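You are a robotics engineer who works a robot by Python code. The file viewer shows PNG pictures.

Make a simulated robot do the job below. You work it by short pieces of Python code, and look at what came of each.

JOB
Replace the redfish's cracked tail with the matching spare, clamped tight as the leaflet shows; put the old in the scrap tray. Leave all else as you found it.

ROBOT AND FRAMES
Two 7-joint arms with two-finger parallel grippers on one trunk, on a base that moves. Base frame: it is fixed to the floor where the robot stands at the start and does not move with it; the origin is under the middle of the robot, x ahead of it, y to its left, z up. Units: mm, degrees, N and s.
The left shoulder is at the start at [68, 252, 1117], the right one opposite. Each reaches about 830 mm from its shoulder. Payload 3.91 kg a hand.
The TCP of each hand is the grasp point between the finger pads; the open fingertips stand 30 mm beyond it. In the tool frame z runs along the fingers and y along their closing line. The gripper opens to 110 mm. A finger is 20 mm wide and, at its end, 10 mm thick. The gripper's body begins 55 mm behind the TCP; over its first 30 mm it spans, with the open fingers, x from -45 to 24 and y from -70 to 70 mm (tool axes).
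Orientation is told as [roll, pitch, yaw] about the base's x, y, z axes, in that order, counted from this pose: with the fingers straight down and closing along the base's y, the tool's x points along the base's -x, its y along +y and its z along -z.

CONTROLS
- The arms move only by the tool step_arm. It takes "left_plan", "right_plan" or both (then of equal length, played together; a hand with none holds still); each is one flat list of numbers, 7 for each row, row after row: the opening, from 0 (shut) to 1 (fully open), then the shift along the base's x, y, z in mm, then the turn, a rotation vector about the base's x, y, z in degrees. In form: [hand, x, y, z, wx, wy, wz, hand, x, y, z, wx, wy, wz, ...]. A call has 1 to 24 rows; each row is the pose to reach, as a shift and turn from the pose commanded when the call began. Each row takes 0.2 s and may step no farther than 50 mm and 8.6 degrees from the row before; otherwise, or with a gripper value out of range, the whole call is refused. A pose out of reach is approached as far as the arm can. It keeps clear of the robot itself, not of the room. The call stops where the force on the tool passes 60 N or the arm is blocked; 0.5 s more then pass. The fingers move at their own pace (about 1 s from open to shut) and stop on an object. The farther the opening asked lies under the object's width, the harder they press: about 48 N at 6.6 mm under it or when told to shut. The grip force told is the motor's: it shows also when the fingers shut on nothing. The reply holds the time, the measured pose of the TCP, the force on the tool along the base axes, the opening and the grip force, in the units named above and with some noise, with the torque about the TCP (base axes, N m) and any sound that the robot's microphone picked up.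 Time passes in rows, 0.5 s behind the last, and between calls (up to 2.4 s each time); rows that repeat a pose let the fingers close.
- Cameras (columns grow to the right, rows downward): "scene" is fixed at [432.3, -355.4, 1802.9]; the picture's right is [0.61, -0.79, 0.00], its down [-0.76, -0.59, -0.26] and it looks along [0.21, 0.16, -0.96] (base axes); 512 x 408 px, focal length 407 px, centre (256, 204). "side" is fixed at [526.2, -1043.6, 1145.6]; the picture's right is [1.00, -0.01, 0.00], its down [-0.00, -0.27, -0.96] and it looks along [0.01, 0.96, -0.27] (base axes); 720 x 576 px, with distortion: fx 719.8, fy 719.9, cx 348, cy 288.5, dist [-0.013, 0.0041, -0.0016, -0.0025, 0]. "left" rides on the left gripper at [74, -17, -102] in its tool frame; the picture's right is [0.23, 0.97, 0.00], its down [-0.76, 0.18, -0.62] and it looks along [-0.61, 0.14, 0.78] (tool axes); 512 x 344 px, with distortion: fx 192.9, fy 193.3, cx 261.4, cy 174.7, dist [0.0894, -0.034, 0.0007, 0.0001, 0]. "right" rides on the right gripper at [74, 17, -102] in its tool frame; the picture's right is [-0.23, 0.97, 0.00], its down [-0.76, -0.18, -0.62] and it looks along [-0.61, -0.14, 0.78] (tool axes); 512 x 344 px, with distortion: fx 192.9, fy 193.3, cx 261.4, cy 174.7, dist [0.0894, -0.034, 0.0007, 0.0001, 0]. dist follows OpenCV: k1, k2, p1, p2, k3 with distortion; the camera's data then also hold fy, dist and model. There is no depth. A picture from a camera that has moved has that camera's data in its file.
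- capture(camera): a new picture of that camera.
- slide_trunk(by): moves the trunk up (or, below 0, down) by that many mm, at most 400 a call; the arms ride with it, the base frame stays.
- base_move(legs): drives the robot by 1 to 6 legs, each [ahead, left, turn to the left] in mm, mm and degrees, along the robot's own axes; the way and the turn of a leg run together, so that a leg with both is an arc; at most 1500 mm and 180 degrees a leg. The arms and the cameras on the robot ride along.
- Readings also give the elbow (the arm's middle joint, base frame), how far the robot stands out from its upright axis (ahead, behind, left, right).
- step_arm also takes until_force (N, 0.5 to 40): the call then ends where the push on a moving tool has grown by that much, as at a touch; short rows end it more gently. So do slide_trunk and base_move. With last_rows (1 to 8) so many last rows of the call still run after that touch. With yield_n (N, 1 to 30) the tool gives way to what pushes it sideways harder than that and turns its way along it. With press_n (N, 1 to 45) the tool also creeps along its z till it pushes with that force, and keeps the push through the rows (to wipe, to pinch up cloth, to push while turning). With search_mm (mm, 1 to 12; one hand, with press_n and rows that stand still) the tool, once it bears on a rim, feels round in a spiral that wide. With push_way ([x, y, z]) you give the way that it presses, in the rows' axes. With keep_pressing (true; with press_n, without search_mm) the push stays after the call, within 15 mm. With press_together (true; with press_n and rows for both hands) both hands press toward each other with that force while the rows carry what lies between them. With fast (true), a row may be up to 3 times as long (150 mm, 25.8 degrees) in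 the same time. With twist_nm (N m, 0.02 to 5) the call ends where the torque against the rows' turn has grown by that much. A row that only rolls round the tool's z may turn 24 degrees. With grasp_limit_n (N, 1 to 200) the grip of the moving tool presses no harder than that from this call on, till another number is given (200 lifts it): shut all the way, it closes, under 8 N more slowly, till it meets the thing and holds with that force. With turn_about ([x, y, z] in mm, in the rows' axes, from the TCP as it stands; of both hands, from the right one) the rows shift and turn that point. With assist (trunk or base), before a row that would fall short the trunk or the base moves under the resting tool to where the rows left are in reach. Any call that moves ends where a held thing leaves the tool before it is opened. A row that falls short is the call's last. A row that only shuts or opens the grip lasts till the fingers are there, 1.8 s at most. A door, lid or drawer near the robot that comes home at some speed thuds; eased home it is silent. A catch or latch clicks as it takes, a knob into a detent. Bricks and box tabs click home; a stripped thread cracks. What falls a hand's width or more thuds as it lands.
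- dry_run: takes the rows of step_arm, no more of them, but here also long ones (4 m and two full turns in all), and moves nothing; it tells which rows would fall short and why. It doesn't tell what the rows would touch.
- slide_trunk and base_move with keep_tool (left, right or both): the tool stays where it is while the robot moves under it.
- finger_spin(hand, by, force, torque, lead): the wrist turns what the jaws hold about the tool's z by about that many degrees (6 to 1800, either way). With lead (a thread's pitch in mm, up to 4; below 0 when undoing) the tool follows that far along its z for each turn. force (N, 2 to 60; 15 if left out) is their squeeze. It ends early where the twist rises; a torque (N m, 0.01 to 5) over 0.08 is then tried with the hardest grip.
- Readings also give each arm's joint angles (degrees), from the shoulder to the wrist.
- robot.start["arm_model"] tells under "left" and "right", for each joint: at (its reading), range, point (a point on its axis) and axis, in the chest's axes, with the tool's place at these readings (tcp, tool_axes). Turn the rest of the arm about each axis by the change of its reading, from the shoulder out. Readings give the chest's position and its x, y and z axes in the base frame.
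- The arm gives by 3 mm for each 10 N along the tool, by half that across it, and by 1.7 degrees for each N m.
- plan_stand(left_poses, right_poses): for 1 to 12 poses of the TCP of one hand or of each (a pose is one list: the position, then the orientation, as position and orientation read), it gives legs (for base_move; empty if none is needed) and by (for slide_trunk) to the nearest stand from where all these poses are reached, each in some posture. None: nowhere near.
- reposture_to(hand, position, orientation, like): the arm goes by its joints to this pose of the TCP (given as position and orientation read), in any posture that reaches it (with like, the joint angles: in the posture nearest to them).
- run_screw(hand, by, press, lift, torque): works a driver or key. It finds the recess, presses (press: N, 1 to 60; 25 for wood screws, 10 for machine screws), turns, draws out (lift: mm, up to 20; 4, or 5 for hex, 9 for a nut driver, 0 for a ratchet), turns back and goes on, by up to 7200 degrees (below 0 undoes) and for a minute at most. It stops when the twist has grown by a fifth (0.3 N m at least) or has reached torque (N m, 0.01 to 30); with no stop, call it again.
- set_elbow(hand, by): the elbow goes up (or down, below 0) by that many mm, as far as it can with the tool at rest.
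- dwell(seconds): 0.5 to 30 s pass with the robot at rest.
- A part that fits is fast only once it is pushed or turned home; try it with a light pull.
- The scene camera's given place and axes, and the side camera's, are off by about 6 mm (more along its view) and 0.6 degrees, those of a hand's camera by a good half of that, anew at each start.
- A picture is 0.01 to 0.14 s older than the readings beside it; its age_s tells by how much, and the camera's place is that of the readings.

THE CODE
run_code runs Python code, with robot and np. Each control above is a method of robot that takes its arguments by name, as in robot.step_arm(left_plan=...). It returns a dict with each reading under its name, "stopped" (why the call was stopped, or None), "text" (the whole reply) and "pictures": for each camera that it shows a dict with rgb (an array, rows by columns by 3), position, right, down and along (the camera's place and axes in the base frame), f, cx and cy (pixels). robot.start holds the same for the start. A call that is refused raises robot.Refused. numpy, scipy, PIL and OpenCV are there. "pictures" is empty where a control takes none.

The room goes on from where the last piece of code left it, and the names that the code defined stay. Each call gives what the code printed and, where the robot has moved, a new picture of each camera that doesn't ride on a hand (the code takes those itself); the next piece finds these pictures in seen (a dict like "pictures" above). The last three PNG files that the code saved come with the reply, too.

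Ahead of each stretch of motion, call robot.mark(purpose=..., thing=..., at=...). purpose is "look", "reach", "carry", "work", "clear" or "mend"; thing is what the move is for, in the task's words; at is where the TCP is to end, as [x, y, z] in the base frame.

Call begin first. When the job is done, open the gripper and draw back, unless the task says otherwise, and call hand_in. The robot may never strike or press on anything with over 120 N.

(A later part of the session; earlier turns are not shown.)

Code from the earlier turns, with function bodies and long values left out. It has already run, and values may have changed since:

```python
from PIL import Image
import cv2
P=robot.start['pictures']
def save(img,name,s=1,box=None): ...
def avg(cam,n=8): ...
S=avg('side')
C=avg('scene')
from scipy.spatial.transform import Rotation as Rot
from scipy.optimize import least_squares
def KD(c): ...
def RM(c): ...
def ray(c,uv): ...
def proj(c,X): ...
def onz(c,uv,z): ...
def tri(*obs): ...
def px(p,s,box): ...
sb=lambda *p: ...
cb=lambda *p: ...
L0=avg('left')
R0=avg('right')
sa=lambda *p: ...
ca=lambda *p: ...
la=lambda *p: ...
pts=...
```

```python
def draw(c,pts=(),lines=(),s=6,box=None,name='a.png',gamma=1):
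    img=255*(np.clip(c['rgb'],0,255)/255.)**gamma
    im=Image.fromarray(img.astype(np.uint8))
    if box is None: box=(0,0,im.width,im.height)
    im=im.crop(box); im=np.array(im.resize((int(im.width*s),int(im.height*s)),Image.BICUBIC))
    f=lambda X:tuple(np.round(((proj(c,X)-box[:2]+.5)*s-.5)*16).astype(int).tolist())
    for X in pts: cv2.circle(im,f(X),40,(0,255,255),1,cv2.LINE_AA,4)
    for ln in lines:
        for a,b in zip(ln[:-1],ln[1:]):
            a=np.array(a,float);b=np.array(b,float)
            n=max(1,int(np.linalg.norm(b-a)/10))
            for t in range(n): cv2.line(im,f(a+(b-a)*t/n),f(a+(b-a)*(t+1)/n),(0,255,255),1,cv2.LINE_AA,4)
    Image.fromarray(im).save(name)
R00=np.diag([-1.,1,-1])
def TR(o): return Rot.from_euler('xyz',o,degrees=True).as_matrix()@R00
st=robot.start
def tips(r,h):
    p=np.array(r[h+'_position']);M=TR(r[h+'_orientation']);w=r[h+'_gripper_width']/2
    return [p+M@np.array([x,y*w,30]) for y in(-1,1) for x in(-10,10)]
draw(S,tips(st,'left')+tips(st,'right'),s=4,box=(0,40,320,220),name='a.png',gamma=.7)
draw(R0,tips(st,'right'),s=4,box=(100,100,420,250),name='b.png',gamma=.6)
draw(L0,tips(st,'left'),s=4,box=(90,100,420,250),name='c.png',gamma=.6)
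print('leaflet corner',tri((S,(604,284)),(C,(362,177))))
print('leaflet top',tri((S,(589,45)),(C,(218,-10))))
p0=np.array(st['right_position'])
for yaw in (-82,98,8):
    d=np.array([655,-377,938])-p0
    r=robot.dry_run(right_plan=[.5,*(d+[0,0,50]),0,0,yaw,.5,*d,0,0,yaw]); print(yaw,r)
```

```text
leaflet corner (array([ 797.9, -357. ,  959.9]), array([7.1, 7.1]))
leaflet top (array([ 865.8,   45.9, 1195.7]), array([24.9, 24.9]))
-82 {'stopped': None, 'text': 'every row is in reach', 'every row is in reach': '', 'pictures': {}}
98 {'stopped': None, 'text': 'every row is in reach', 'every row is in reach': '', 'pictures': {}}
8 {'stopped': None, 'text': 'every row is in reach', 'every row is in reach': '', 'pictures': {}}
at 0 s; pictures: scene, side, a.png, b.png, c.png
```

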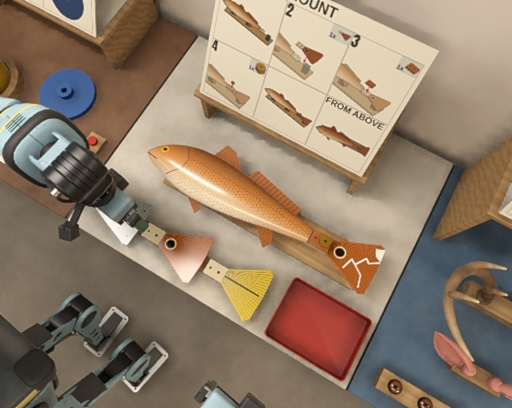

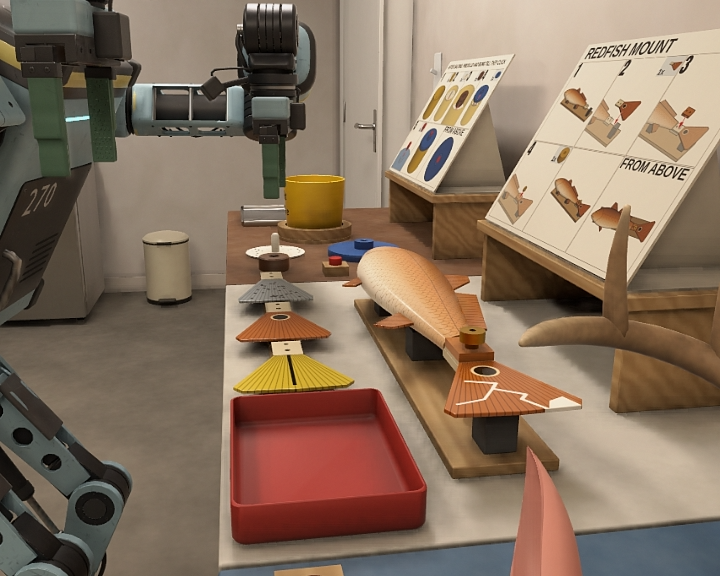

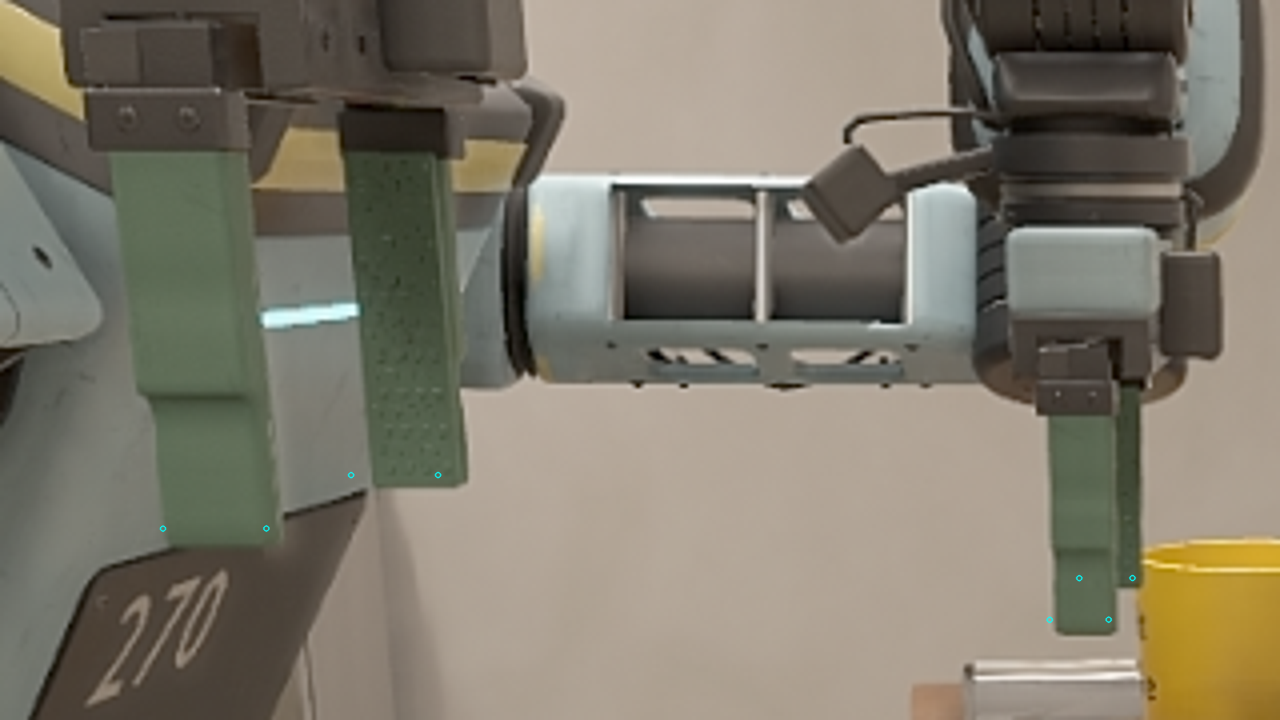

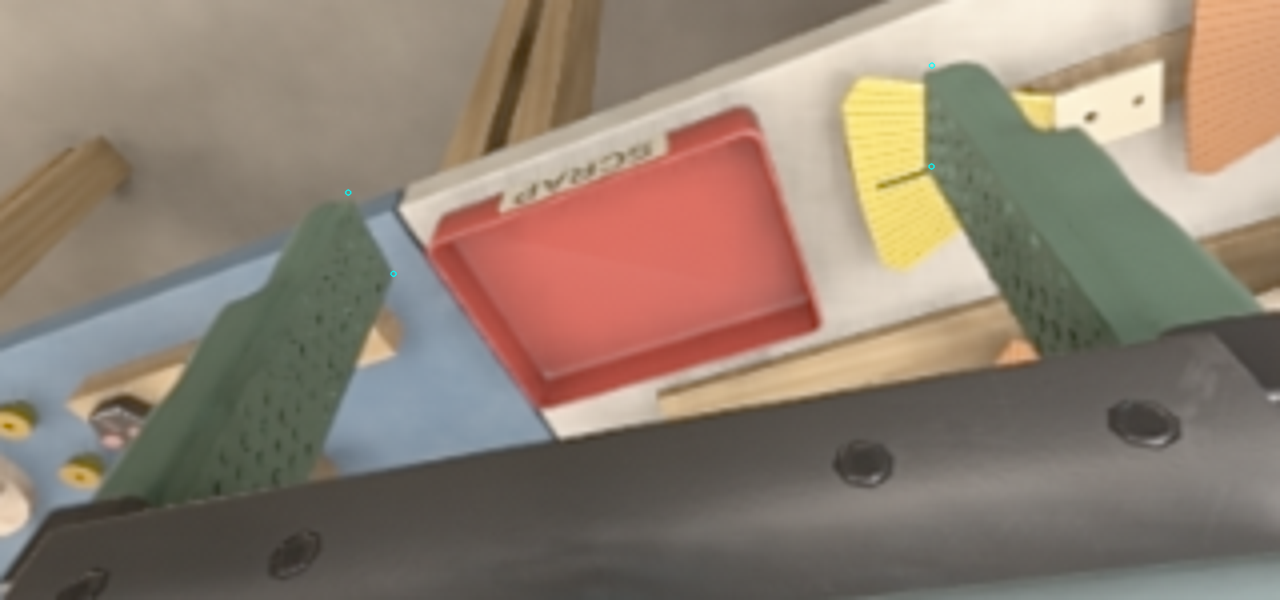

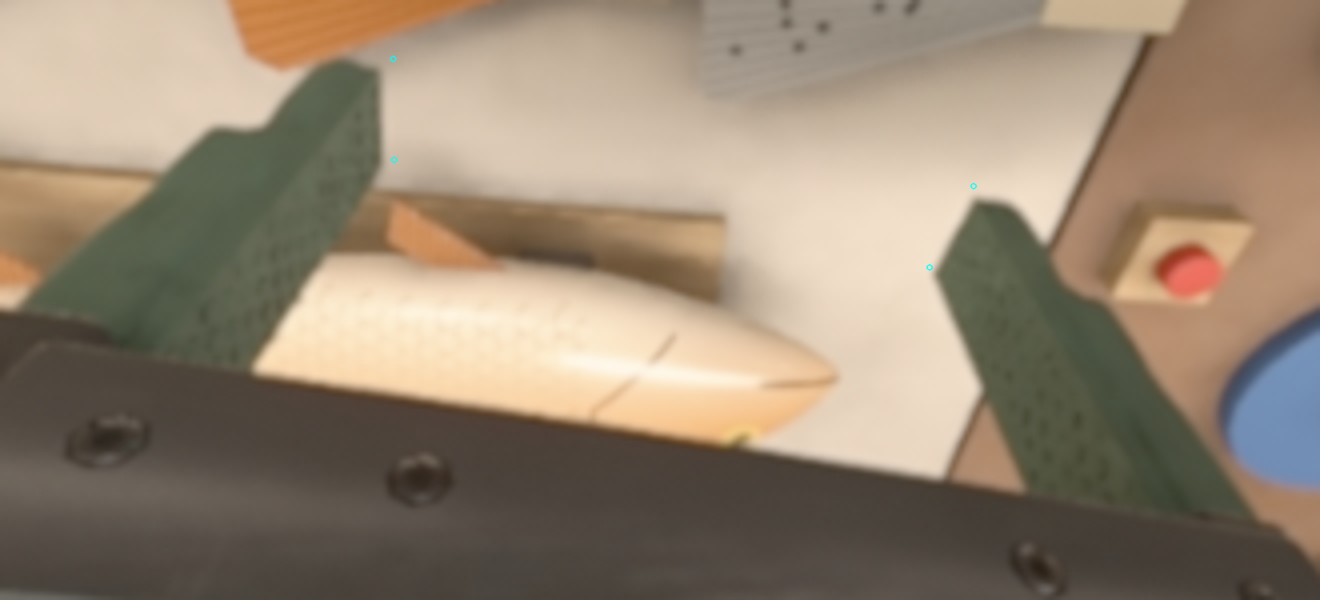

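```python
def ortho(c,z,x0,x1,y0,y1,s=2,grid=50):
    # picture: up=+x, left=+y
    xs=np.arange(x1,x0,-1/s); ys=np.arange(y1,y0,-1/s)
    Y,X=np.meshgrid(ys,xs); Pn=np.stack([X,Y,np.full_like(X,z)],-1).reshape(-1,3)
    uv=proj(c,Pn).reshape(len(xs),len(ys),2).astype(np.float32)
    im=cv2.remap(np.clip(c['rgb'],0,255).astype(np.uint8),uv[...,0],uv[...,1],cv2.INTER_CUBIC)
    if grid:
        for x in np.arange(np.ceil(x0/grid)*grid,x1,grid):
            for y in np.arange(np.ceil(y0/grid)*grid,y1,grid):
                cv2.drawMarker(im,(int(round((y1-y)*s)),int(round((x1-x)*s))),(0,0,255),cv2.MARKER_CROSS,7)
            cv2.putText(im,'%d'%x,(2,int((x1-x)*s)+4),0,.45,(0,0,255))
        for y in np.arange(np.ceil(y0/grid)*grid,y1,grid): cv2.putText(im,'%d'%y,(int((y1-y)*s)-18,12),0,.45,(0,0,255))
    return im
save(ortho(C,817,340,800,-620,120,1.8),'a.png'); save(ortho(C,888,340,800,-620,120,1.8),'b.png')
for yaw in (-82,98):
    rows=[]
    for q in ([655,-377,990],[655,-377,938],[525,-215,980],[525,-215,850],[655,-377,990],[500,-430,950],[500,-430,855],[500,-430,950],[435,-40,950],[435,-40,864],[435,-40,980],[652,-371,980],[652,-371,916]):
        rows+=[.5,*(np.array(q)-p0),0,0,yaw]
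    print(yaw,robot.dry_run(right_plan=rows)['text'])
print('anal fin',tri((S,sa(822,322)),(C,ca(865,335))),'pelvic',tri((S,sa(664,126)),(C,ca(525,165))))
```

```text
-82 right hand would fall short: row 9, 10, 11, 12 (row 9: the arm would meet the other arm; short by 81.0 mm and 0.0 degrees; another posture of the arm reaches the last pose; with assist the robot looks for a place from which the rows are in reach)
98 right hand would fall short: row 9, 10, 11, 12 (row 9: the arm would meet the other arm; short by 78.0 mm and 0.0 degrees; another posture of the arm reaches the last pose; with assist the robot looks for a place from which the rows are in reach)
anal fin (array([ 563.1, -274.6,  889. ]), array([2.7, 2.7])) pelvic (array([ 528.9, -101.5,  887.6]), array([2.3, 2.3]))
at 0 s; pictures: scene, side, a.png, b.png
```

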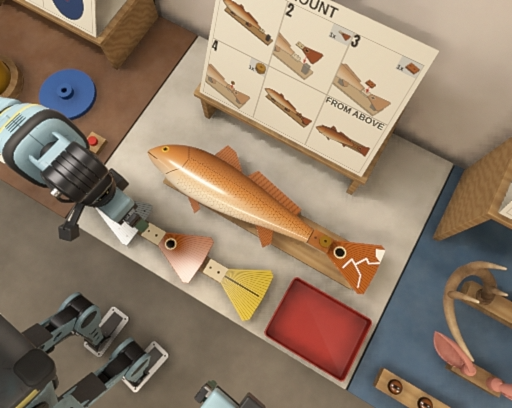

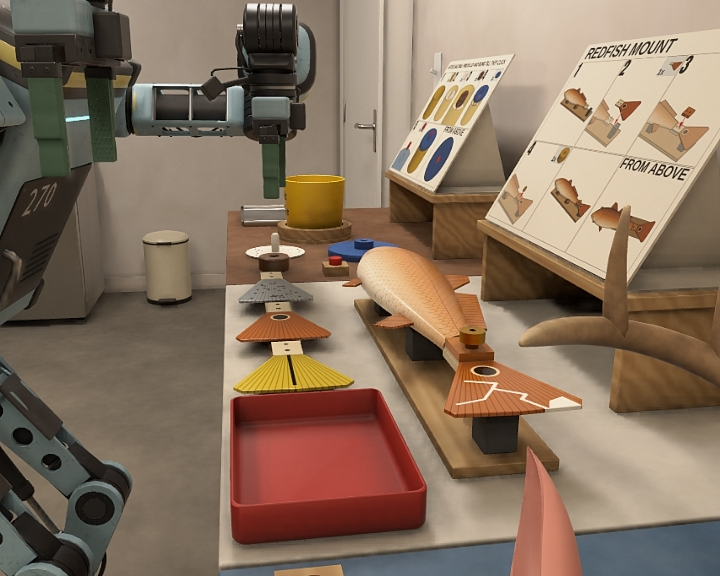

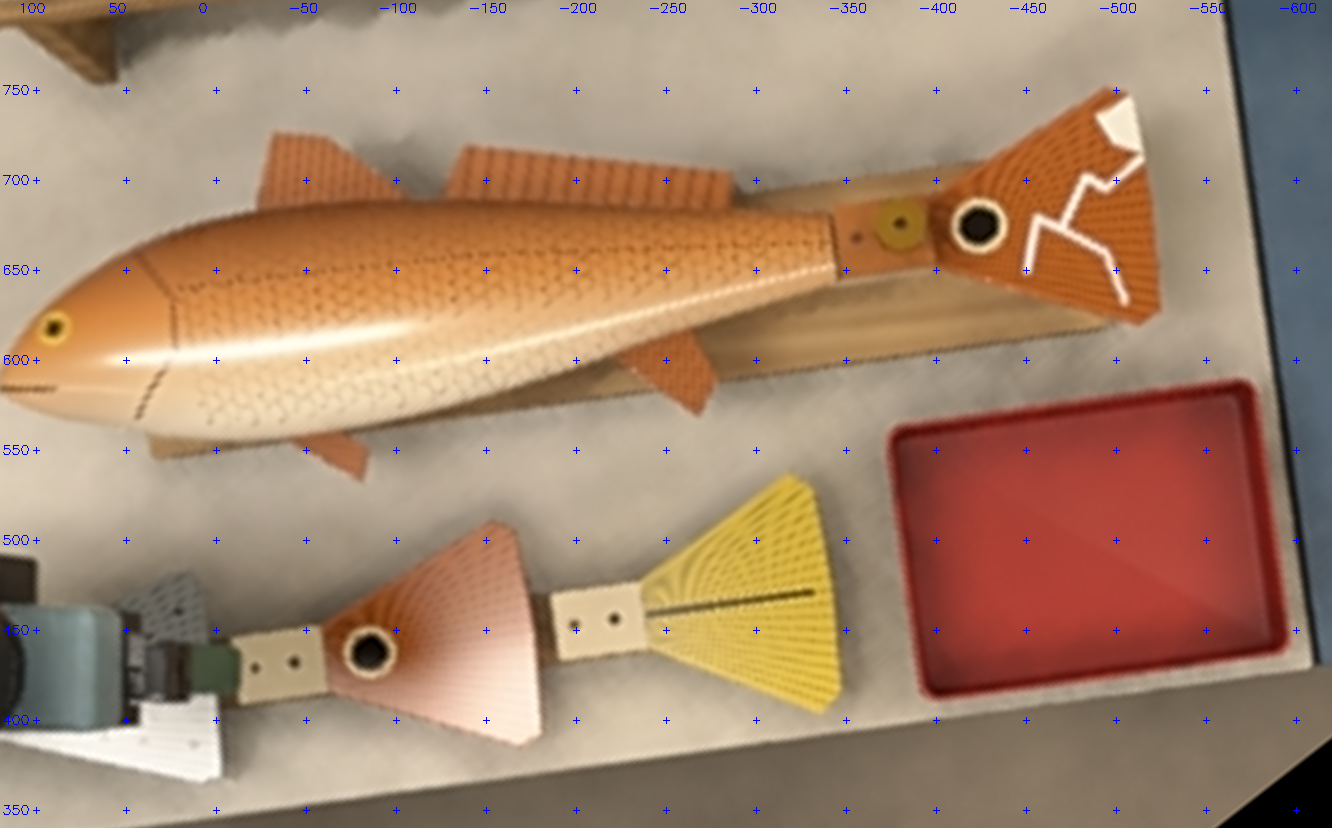

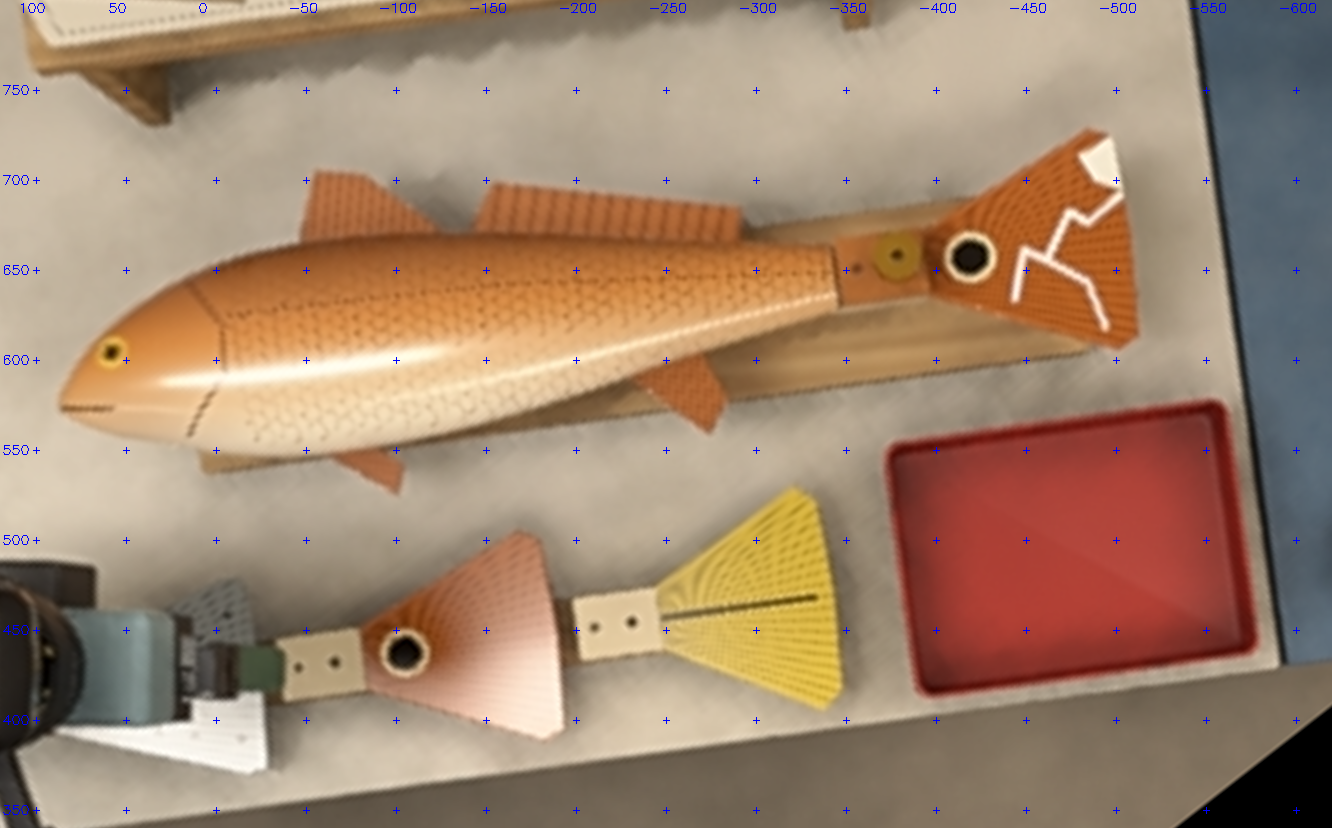

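```python
for yaw in (-82,98):
    rows=[];lr=[]
    for q in ([655,-377,990],[655,-377,938],[525,-215,980],[525,-215,850],[655,-377,990],[500,-430,950],[500,-430,855],[500,-430,950],[435,-40,950],[435,-40,864],[435,-40,980],[652,-371,980],[652,-371,916]):
        rows+=[.5,*(np.array(q)-p0),0,0,yaw]; lr+=[1,-30,270,40,0,0,0]
    print(yaw,robot.dry_run(right_plan=rows,left_plan=lr)['text'])
for yaw in (-90,-100,-110):
    rows=[];lr=[]
    for q,yy in (([655,-377,990],-82),([435,-40,950],-82),([435,-40,864],yaw)):
        rows+=[.5,*(np.array(q)-p0),0,0,yy]; lr+=[1,-30,270,40,0,0,0]
    print(yaw,robot.dry_run(right_plan=rows,left_plan=lr)['text'])
for x in (680,700,720):
    print(x,robot.dry_run(right_plan=[.5,*(np.array([x,-377,916])-p0),0,0,-82])['text'])
```

```text
-82 right hand would fall short: row 9, 10, 11, 12 (row 9: joint 2 at its end (1 is at the shoulder); short by 76.0 mm and 0.0 degrees; another posture of the arm reaches the last pose; with assist the robot looks for a place from which the rows are in reach)
98 right hand would fall short: row 9, 10, 11, 12 (row 9: joint 2 at its end (1 is at the shoulder); short by 73.0 mm and 0.0 degrees; another posture of the arm reaches the last pose; with assist the robot looks for a place from which the rows are in reach)
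-90 right hand would fall short: row 2, 3 (row 2: joint 2 at its end (1 is at the shoulder); short by 113.0 mm and 0.0 degrees; the last pose is in reach with the trunk moved by 50.0 mm; with assist the robot looks for a place from which the rows are in reach)
-100 right hand would fall short: row 2, 3 (row 2: joint 2 at its end (1 is at the shoulder); short by 113.0 mm and 0.0 degrees; the last pose is in reach with the trunk moved by 50.0 mm; with assist the robot looks for a place from which the rows are in reach)
-110 right hand would fall short: row 2, 3 (row 2: joint 2 at its end (1 is at the shoulder); short by 113.0 mm and 0.0 degrees; the last pose is in reach with the trunk moved by 50.0 mm; with assist the robot looks for a place from which the rows are in reach)
680 right hand would fall short: row 1 (row 1: joint 2 at its end (1 is at the shoulder); short by 15.0 mm and 3.0 degrees; another posture of the arm reaches the last pose; with assist the robot looks for a place from which the rows are in reach)
700 right hand would fall short: row 1 (row 1: joint 2 at its end (1 is at the shoulder); short by 35.0 mm and 6.0 degrees; the last pose is in reach with the trunk moved by -50.0 mm; with assist the robot looks for a place from which the rows are in reach)
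720 right hand would fall short: row 1 (row 1: joint 2 at its end (1 is at the shoulder); short by 57.0 mm and 10.0 degrees; no clear posture reaches the last pose from here; it does with the base 100.0 mm ahead and 0.0 to the left; it does with the tool turned by [4.0, -30.0, 0.0] degrees about the base axes; with assist the robot looks for a place from which the rows are in reach)
at 0 s; pictures: scene, side
```

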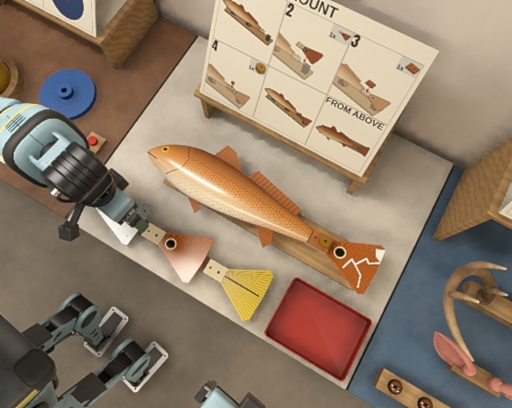

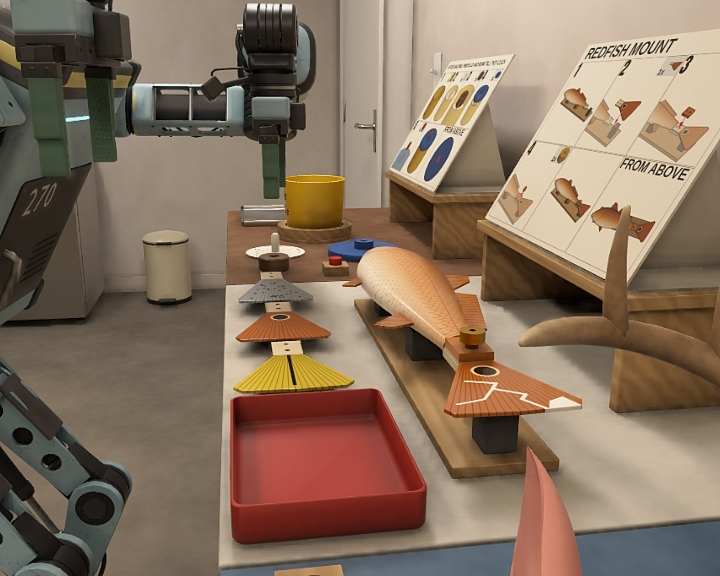

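```python
AM=st['arm_model']
def fk(h,q,r=None,full=False):
    r=r or st; m=AM[h]; T=np.eye(4); pts=[]
    for i in range(7):
        a=np.array(m['axis'][i]);a/=np.linalg.norm(a);p=np.array(m['point'][i])
        pts.append(T[:3,:3]@p+T[:3,3])
        Rr=Rot.from_rotvec(a*np.radians(q[i]-m['at'][i])).as_matrix()
        Ti=np.eye(4);Ti[:3,:3]=Rr;Ti[:3,3]=p-Rr@p;T=T@Ti
    Cm=np.array(r['chest axes']).T;c=np.array(r['chest position'])
    pos=c+Cm@(T[:3,:3]@np.array(m['tcp'])+T[:3,3]); M=Cm@T[:3,:3]@np.array(m['tool_axes']).T
    if full: return pos,M,[c+Cm@p for p in pts]
    return pos,M
print(fk('right',st['right_joint angles'],full=True))
def ik(h,pos,yaw,q0,r=None,ez=None):
    Mt=TR([0,0,yaw]);rg=np.array(AM[h]['range'])
    def f(q):
        p,M,pts=fk(h,q,r,True)
        e=[*(p-pos),*(Rot.from_matrix(M@Mt.T).as_rotvec()*300),*(0.003*(q-q0))]
        if ez is not None: e.append(0.05*(pts[3][2]-ez))
        return e
    s=least_squares(f,np.clip(q0,rg[:,0]+1,rg[:,1]-1),bounds=(rg[:,0],rg[:,1])); return s.x,np.linalg.norm(s.fun[:6])
for ez in (1050,1110,1170):
  print('ez',ez)
  for q in ([640,-377,1030],[655,-377,916],[525,-215,850],[500,-430,855],[435,-40,950],[435,-40,864]):
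    print(q,*ik('right',np.array(q),-82,np.array([110,35,70,50,90,-90,90.]),ez=ez))
q0=np.array(st['right_joint angles']);q1,_=ik('right',np.array([640,-377,1030]),-82,np.array([110,35,70,50,90,-90,90.]),ez=1180)
for t in np.linspace(0,1,11):
    p,M,pts=fk('right',q0+(q1-q0)*t,full=True); print(p,Rot.from_matrix(M@R00).as_euler('xyz',degrees=True),pts[3])
print('antler',tri((S,(520,343)),(C,(498,264))),tri((S,(628,206)),(C,(478,270))))
```

```text
(array([ 305.6, -421.4, 1113.1]), array([[-1.,  0., -0.],
       [ 0.,  1., -0.],
       [ 0., -0., -1.]]), [array([  68.6, -182.2, 1117.8]), array([  68.6, -252.2, 1117.8]), array([  50.8, -344.4, 1151.8]), array([  36.4, -560. , 1243.7]), array([ 130.5, -531.1, 1273.4]), array([ 305.8, -421.3, 1303.1]), array([ 305.7, -421.4, 1248.1])])
ez 1050
[640, -377, 1030] [ 111.6   34.   -50.6   55.9   63.3 -115.    95.8] 0.1659451840410886
[655, -377, 916] [ 101.4   32.8  -51.2   53.    60.3 -103.3   93.7] 0.00043403587462833524
[525, -215, 850] [102.9  41.8 -81.9  98.3  78.2 -89.3 137.7] 0.0003811593194798182
[500, -430, 855] [ 88.5  66.  -63.3  96.2  78.3 -90.2 109.4] 0.00031724767137815814
[435, -40, 950] [ 104.7   18.5  -70.8  108.3   81.7 -107.8  168.2] 0.0003940764672636343
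[435, -40, 864] [106.   21.1 -87.1 107.3  78.4 -91.9 167.7] 0.00044139242774269785
ez 1110
[640, -377, 1030] [ 113.5   35.1  -55.5   55.8   67.4 -113.1   96.8] 0.0004517524092835716
[655, -377, 916] [116.7  37.4 -88.5  53.   88.6 -89.4  97.6] 0.00042343630303859044
[525, -215, 850] [ 118.2   41.3 -102.9   98.3   87.9  -77.1  139.2] 0.0004135598201651079
[500, -430, 855] [ 117.6   67.6 -101.3   96.2   88.3  -78.   110.8] 0.0004114342709947493
[435, -40, 950] [116.5  21.  -84.  108.3  89.9 -95.6 169.1] 0.0004003740070368958
[435, -40, 864] [ 118.    20.3 -100.6  107.3   86.4  -79.9  169.3] 0.0004605085671666666
ez 1170
[640, -377, 1030] [129.4  38.9 -91.8  55.8  94.2 -99.   99.1] 0.000432205777944094
[655, -377, 916] [ 132.1   33.5 -125.6   53.   116.6  -75.6   94.4] 0.0010216455200114112
[525, -215, 850] [ 132.4   36.6 -123.2   98.3   98.4  -64.2  138.4] 0.00044539910755766744
[500, -430, 855] [ 142.4   61.8 -135.5   96.2   99.3  -65.2  109.9] 0.0005459400977962369
[435, -40, 950] [128.5  20.9 -97.2 108.3  97.8 -83.7 168.3] 0.00040869769501981424
[435, -40, 864] [ 129.8   16.9 -113.9  107.3   94.8  -67.4  169.2] 0.00048421685367210554
[ 305.6 -421.4 1113.1] [-0.  0. -0.] [  36.4 -560.  1243.7]
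[ 332.4 -445.2 1098.9] [  8.8  -0.7 -12.1] [  45.7 -575.  1200.9]
[ 362.6 -461.5 1077.5] [ 15.9   2.3 -22.5] [  65.7 -583.4 1161.8]
[ 396.8 -467.6 1052.2] [ 20.4   7.6 -30.9] [  95.  -585.1 1129.2]
[ 434.  -463.  1026.7] [ 21.7  13.4 -37.9] [ 131.3 -580.2 1105.4]
[ 472.5 -449.4 1004.4] [ 19.8  18.4 -44.5] [ 172.  -568.9 1092. ]
[ 510.5 -430.2  988.2] [ 15.4  21.2 -51.5] [ 214.  -551.8 1089.8]
[ 546.7 -409.6  980.2] [  9.5  20.8 -59. ] [ 254.4 -529.3 1098.6]
[ 580.4 -392.   982.7] [  3.9  16.9 -66.6] [ 290.3 -502.2 1117.7]
[ 611.7 -380.7  998.2] [  0.3   9.7 -74.1] [ 319.4 -471.2 1145.4]
[ 640. -377. 1030.] [ -0.  -0. -82.] [ 339.9 -437.1 1179.6]
antler (array([ 704.4, -639.5, 1030. ]), array([76.2, 76.2])) (array([ 717.9, -609.3, 1082.1]), array([14.7, 14.7]))
at 0 s; pictures: none, as the robot has not moved
```

```python
q1,e=ik('right',np.array([640,-379,1030]),8,np.array([118,36,-68,56,77,-107,8.]),ez=1150);print(q1,e)
for t in np.linspace(0,1,6):
    p,M,pts=fk('right',q0+(q1-q0)*t,full=True); print(p,Rot.from_matrix(M@R00).as_euler('xyz',degrees=True))
def show(r,h='right'):
    print('t',r.get('time'),'stop:',r['stopped'],'| p',r[h+'_position'],'o',r[h+'_orientation'],'F',r[h+'_contact_force'],'M',r[h+'_moment'],'w',r[h+'_gripper_width'],'g',r[h+'_grip_force'],'q',r[h+'_joint angles'])
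    known=set(st.keys())
    for k in r:
        if k not in known: print('  ',k,':',r[k])
robot.mark(purpose='reach',thing='thumb nut of the tail clamp',at=[655,-377,937])
r=robot.reposture_to(hand='right',position=[640,-379,1030],orientation=[0,0,8],like=q1.tolist()); show(r); last=r
V={}
def snap(name,n=6,cam='right'):
    ims=[robot.capture(camera=cam)['pictures'][cam] for i in range(n)]
    d=dict(ims[0]); d['rgb']=np.mean([i['rgb'].astype(float) for i in ims],0)
    for k in('position','right','down','along'): d[k]=np.mean([i[k] for i in ims],0)
    d['tcp']=np.array(last[cam+'_position']);d['ori']=np.array(last[cam+'_orientation']);d['w']=last[cam+'_gripper_width']
    V[name]=d; return d
d=snap('h1'); save(d['rgb'],'a.png',2); print(d['position'])
```

```text
[ 124.    38.7  -80.    55.6   85.9 -103.6    8.8] 7.10614990134792e-05
[ 305.6 -421.4 1113.1] [-0.  0. -0.]
[ 364.3 -468.9 1086.1] [13.  -4.4 -5.1]
[ 434.6 -482.  1040.7] [20.8 -4.1 -5.8]
[ 511.4 -457.4 1003.2] [21.6 -2.2 -2.1]
[ 582.4 -414.8  994.6] [14.5 -0.5  3.6]
[ 640. -379. 1030.] [-0.  0.  8.]
t 3.4 stop: None | p [640.6, -379.7, 1030.8] o [0.0, -0.1, 8.0] F [0.1, -1.3, 0.3] M [0.04, 0.0, 0.04] w 109.8 g 0.1 q [123.4, 38.4, -78.8, 55.2, 84.9, -103.9, 8.5]
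[ 564.3 -371.8 1131.3]
at 3 s; pictures: scene, side, a.png
```

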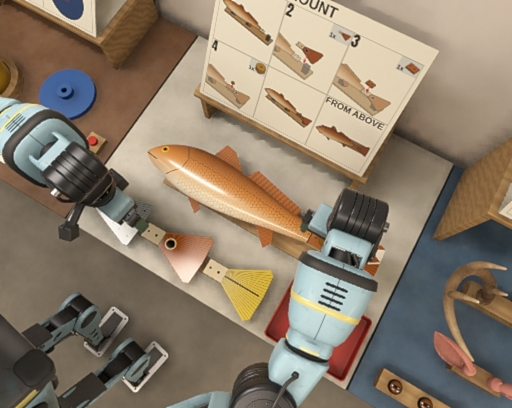

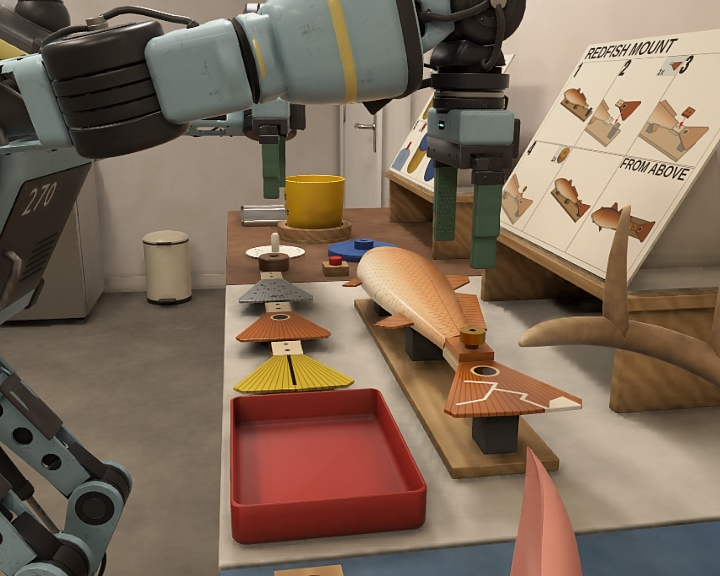

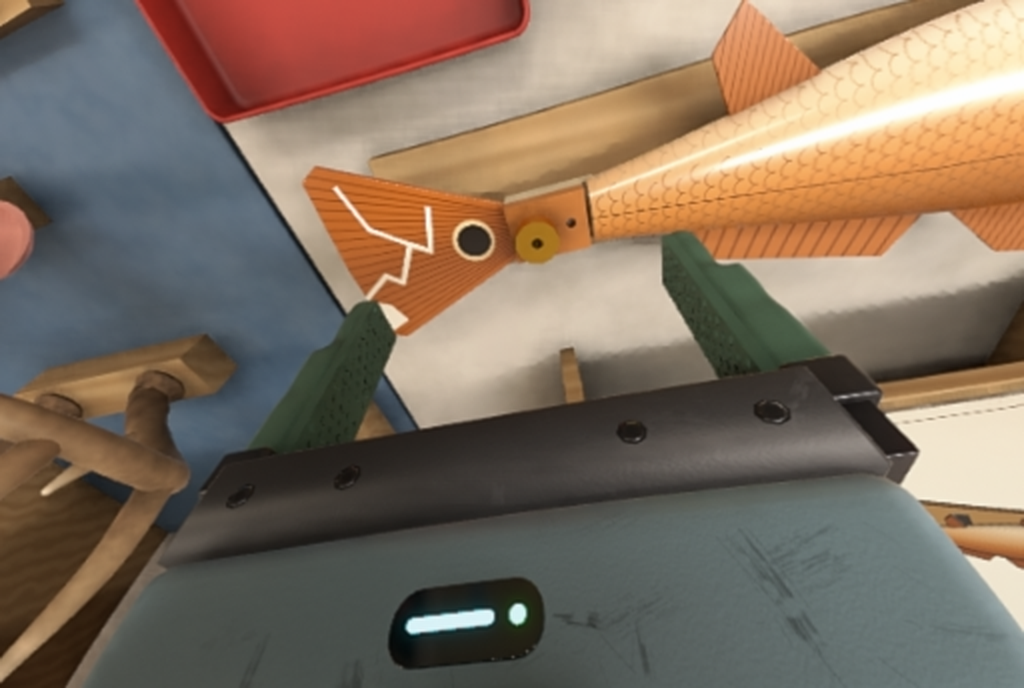

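```python
S1=avg('side',4); S1['r']=last
print(tri((V['h1'],(537/2-.25,243/2-.25)),(S,sb(376,180))),tri((V['h1'],(474/2-.25,240/2-.25)),(S,sb(452,427))))
from scipy.interpolate import PchipInterpolator
cmd={'right':dict(p=np.array([640.,-379,1030]),yaw=8.,w=110.),'left':dict(p=np.array(st['left_position'],float),yaw=0.,w=110.)}
def smooth_path(pts,rad=25):
    pts=[np.array(p,float) for p in pts]; out=[pts[0]]
    for a,b,c in zip(pts[:-2],pts[1:-1],pts[2:]):
        la_=np.linalg.norm((b-a)[:3]);lc=np.linalg.norm((c-b)[:3])
        A=b+(a-b)*min(.5,rad/max(la_,1e-6));Cc=b+(c-b)*min(.5,rad/max(lc,1e-6))
        for t in np.linspace(0,1,12): out.append((1-t)**2*A+2*t*(1-t)*b+t*t*Cc)
    out.append(pts[-1]); return np.array(out)
def plan(h,wps,n=None,v=170,rad=25):
    c=cmd[h]; pts=[[*c['p'],c['yaw'],c['w']]]
    for w in wps:
        w=list(w); pts.append(w+list(pts[-1][len(w):]))
    Pn=smooth_path(pts,rad); dd=np.diff(Pn,axis=0)
    ds=np.sqrt((dd[:,:3]**2).sum(1)+(dd[:,3]*5)**2)+1e-6; s=np.r_[0,np.cumsum(ds)]
    if n is None: n=int(np.clip(np.ceil(s[-1]/v/.2)+2,2,24))
    t=np.arange(1,n+1)/n; u=t*t*(3-2*t)
    Q=np.stack([np.interp(u*s[-1],s,Pn[:,i]) for i in range(5)],1)
    rows=[[q[4]/110,*(q[:3]-c['p']),0,0,q[3]-c['yaw']] for q in Q]
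    return rows,Q
def go(*wps,h='right',n=None,v=170,rad=25,hold=0,quiet=False,**kw):
    global last
    rows,Q=plan(h,wps,n,v,rad); rows=rows+[rows[-1]]*hold
    r=robot.step_arm(**{h+'_plan':[float(np.clip(x,0,1)) if i%7==0 else float(x) for i,x in enumerate(np.ravel(rows))]},**kw)
    last=r; cmd[h]=dict(p=Q[-1,:3].copy(),yaw=Q[-1,3],w=Q[-1,4])
    if r['stopped'] or 'press_n' in kw or 'yield_n' in kw: sync(h)
    if not quiet: show(r,h)
    return r
def sync(h='right'):
    cmd[h]['p']=np.array(last[h+'_position'],float);cmd[h]['yaw']=last[h+'_orientation'][2]
r=go([656,-377,962,8,48])
d=snap('h2'); save(d['rgb'],'a.png',6,(170,70,380,230)); S2=avg('side',4);S2['r']=last
draw(S2,tips(last,'right'),s=6,box=(410,250,600,430),name='b.png')
save(V['h1']['rgb'],'c.png',7,(140,60,330,180))
```

```text
(array([ 657.6, -372.2,  915.4]), array([0.4, 0.4])) (array([ 663.6, -413.1,  888.3]), array([0.4, 0.4]))
t 4.8 stop: None | p [653.1, -377.6, 962.3] o [0.0, 0.0, 8.0] F [0.0, 0.5, 0.8] M [0.02, 0.0, -0.03] w 48.2 g 0.0 q [116.9, 36.8, -78.6, 52.4, 82.5, -97.5, 7.1]
   right joints allow a turn about the tool's z of : [160.0, -180.0]
at 5 s; pictures: scene, side, a.png, b.png, c.png
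```

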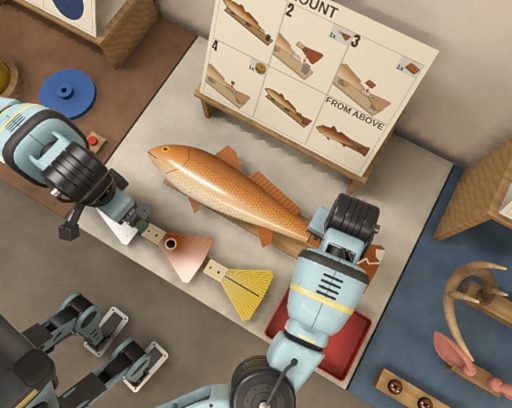

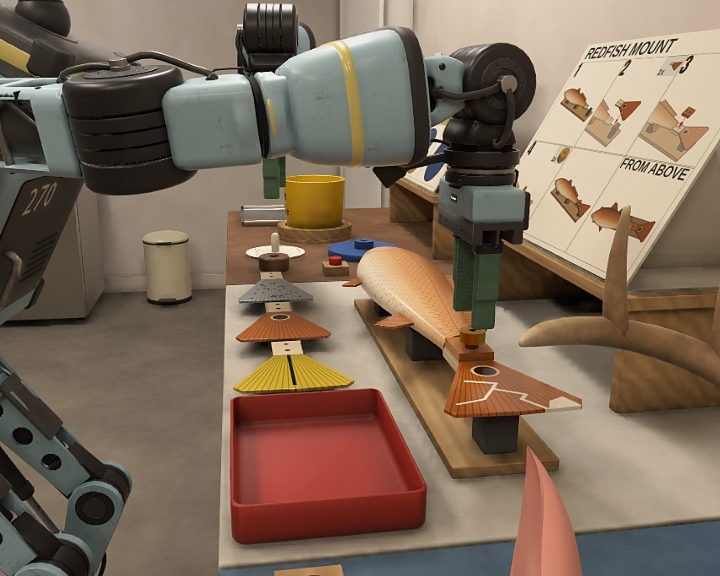

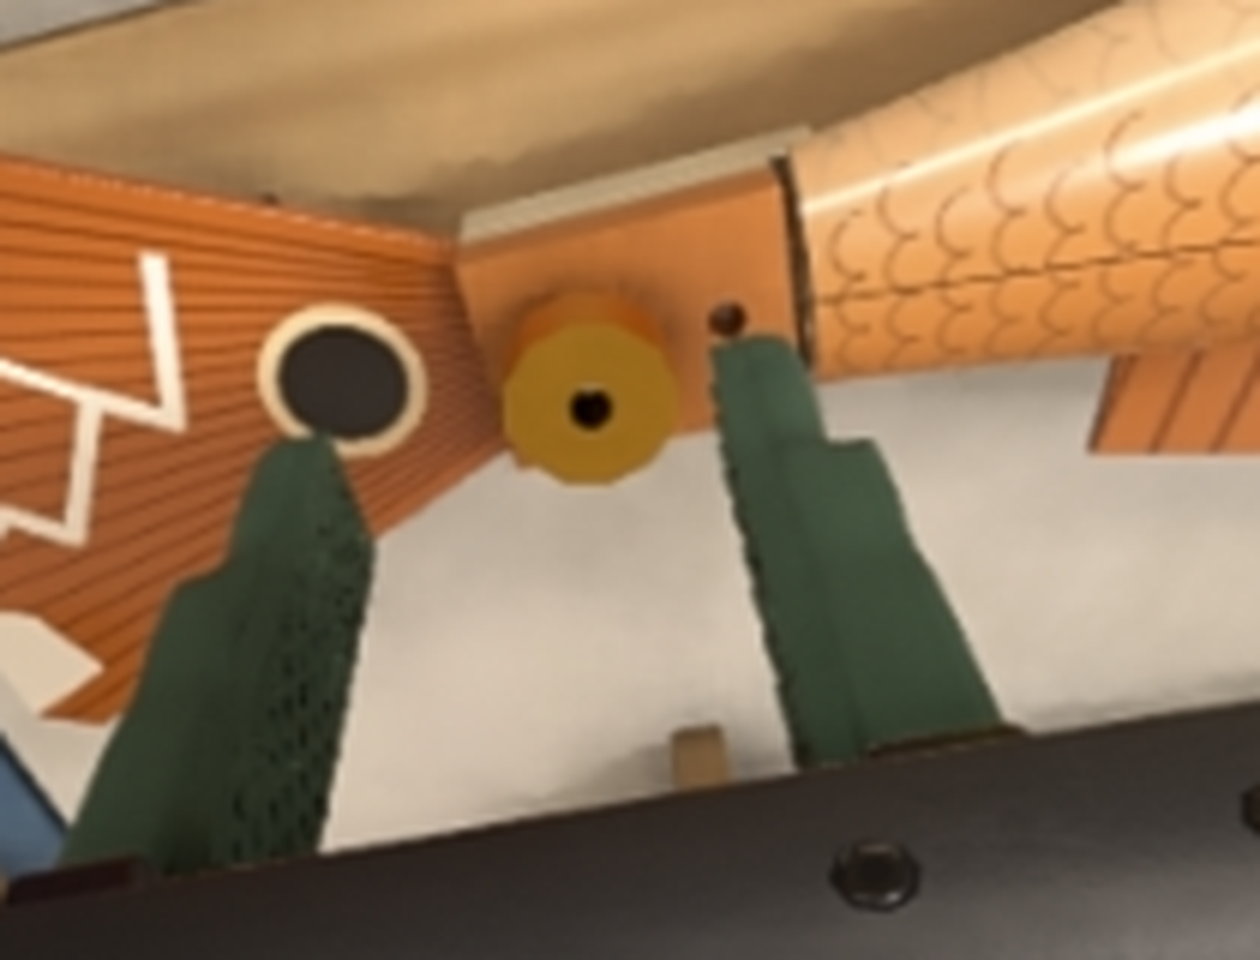

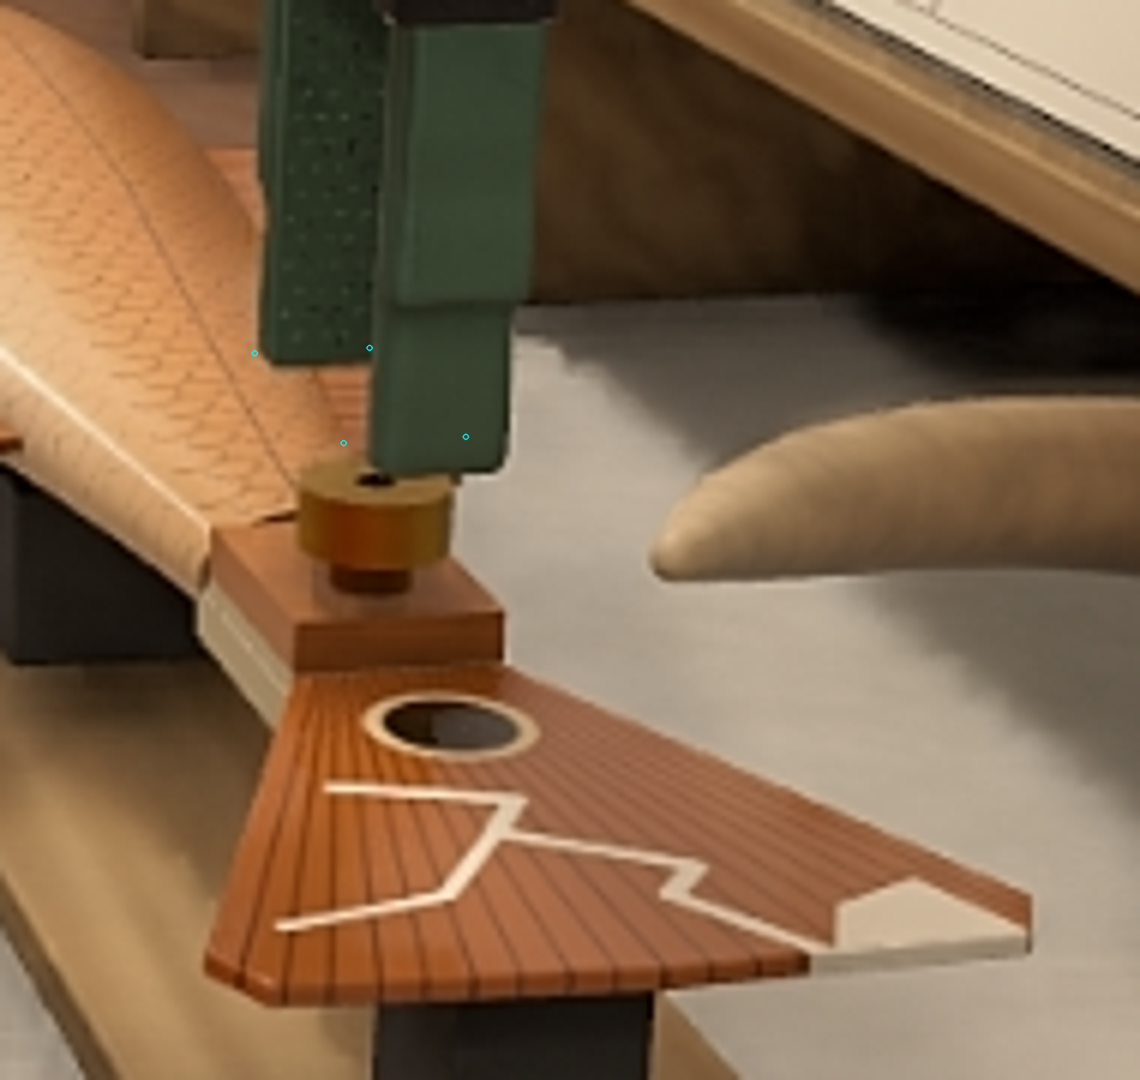

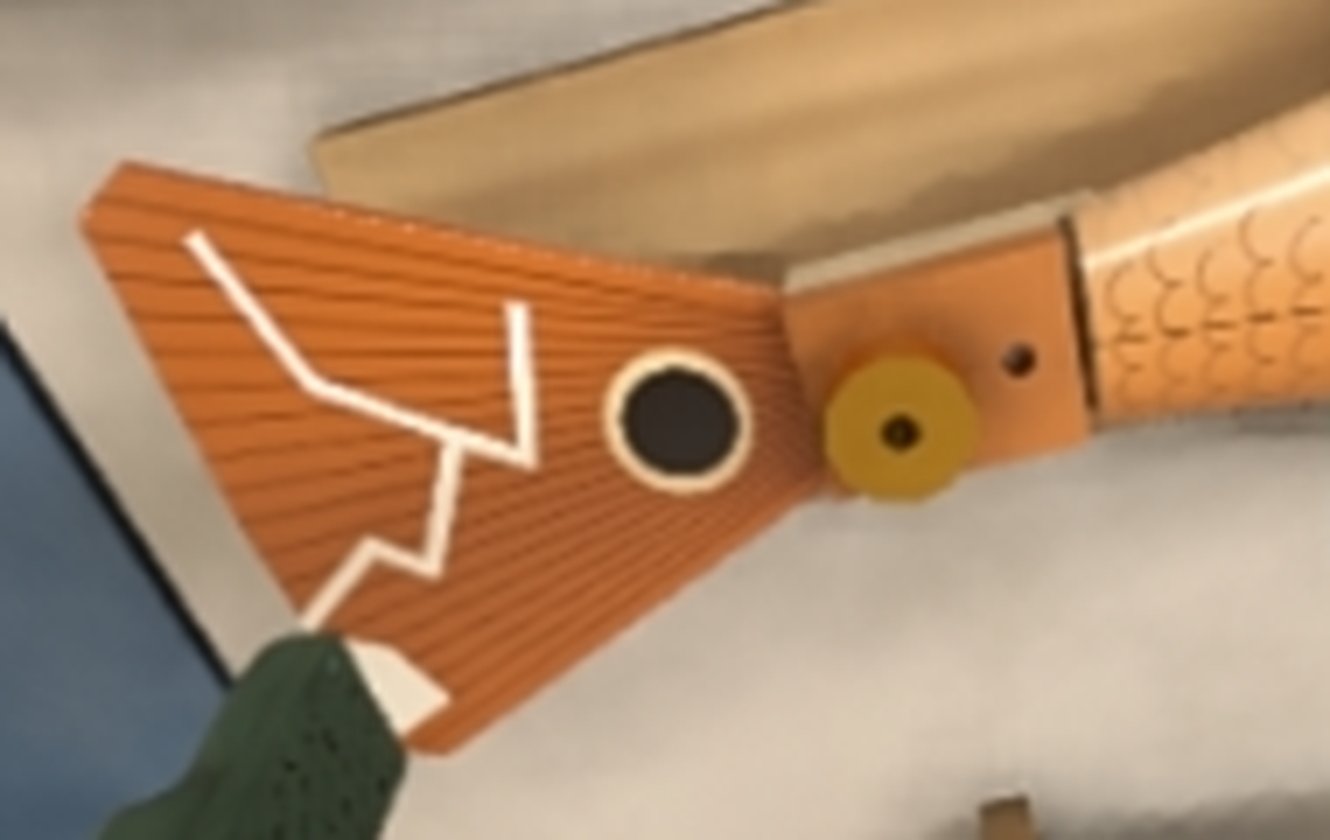

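```python
print(last['text']); print(S1['r']['robot x, y, heading'],S1['r']['chest position'])
def tcp_from_cam(c,h='right'):
    sg=1 if h=='right' else -1
    Mt=RM(c)@CT[h].T
    return c['position']-Mt@CP[h],Rot.from_matrix(Mt@R00).as_euler('xyz',degrees=True)
CT={};CP={}
for h in('left','right'):
    c=P[h];M=TR(st[h+'_orientation']);CT[h]=M.T@RM(c);CP[h]=M.T@(c['position']-st[h+'_position']);print(CP[h])
with np.printoptions(precision=2):
  for k in V: print(k,*tcp_from_cam(V[k]),V[k]['tcp'])
  for i in range(4):
    rr=robot.capture(camera='right');print(rr['text'],*tcp_from_cam(rr['pictures']['right']))
```

```text
time: 4.8
left_position: [432.2, -8.4, 1035.4]
left_orientation: [0.0, -0.1, 0.0]
left_contact_force: [-0.6, 0.5, 0.1]
left_moment: [0.01, 0.02, 0.0]
left_gripper_width: 109.7
left_grip_force: 0.1
left_joint angles: [115.3, 9.0, -67.9, 99.3, -89.6, 111.8, -90.2]
left_elbow: [402.7, 278.7, 1112.6]
right_position: [653.1, -377.6, 962.3]
right_orientation: [0.0, 0.0, 8.0]
right_contact_force: [0.0, 0.5, 0.8]
right_moment: [0.02, 0.0, -0.03]
right_gripper_width: 48.2
right_grip_force: 0.0
right_joint angles: [116.9, 36.8, -78.6, 52.4, 82.5, -97.5, 7.1]
right_elbow: [352.0, -428.0, 1116.1]
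right joints allow a turn about the tool's z of: [160.0, -180.0]
trunk travel left (down, up): [-381.0, 133.0]
robot x, y, heading: [1.6, -0.7, -0.2]
stands out: [701.0, 297.0, 338.0, 495.0]
chest position: [50.1, 0.5, 1128.0]
chest axes: [[0.8796, 0.0, -0.4757], [0.0, 1.0, 0.0], [0.4757, 0.0, 0.8796]]
[1.6, -0.7, -0.2] [50.0, 0.5, 1128.1]
[  72.5  -16.8 -102.9]
[  72.7   19.  -101.2]
h1 [ 638.89 -380.58 1030.09] [-0.08  0.03  8.08] [ 640.6 -379.7 1030.8]
h2 [ 653.16 -378.8   962.5 ] [-0.11  0.11  8.04] [ 653.1 -377.6  962.3]
taken [ 653.16 -378.8   962.5 ] [-0.11  0.11  8.04]
taken [ 653.16 -378.8   962.5 ] [-0.11  0.11  8.04]
taken [ 653.16 -378.8   962.5 ] [-0.11  0.11  8.04]
taken [ 653.16 -378.8   962.5 ] [-0.11  0.11  8.04]
at 5 s; pictures: none, as the robot has not moved
```

```python
print(last['pictures'].keys(), S1['r']['pictures'].keys())
with np.printoptions(precision=2):
  for rr in (S1['r'],last):
    if 'right' in rr['pictures']: print(*tcp_from_cam(rr['pictures']['right']),rr['right_position'])
    print('fk',fk('right',rr['right_joint angles'],rr)[0])
  r=robot.dwell(seconds=0.5);last=r;show(r)
  print(*tcp_from_cam(robot.capture(camera='right')['pictures']['right']))
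```

```text
dict_keys([]) dict_keys([])
fk [ 640.19 -378.83 1030.43]
fk [ 654.39 -377.4   963.58]
t 5.3 stop: None | p [653.1, -377.5, 962.4] o [0.0, 0.0, 8.0] F [-0.2, -0.1, 0.5] M [0.01, 0.03, 0.02] w 48.2 g 0.1 q [116.9, 36.8, -78.6, 52.4, 82.5, -97.5, 7.1]
   left_mean force : [-0.28, -0.24, 0.19]
   right_mean force : [0.01, 0.04, 0.09]
[ 653.13 -378.7   962.66] [-0.12  0.07  8.03]
at 5 s; pictures: scene, side
```

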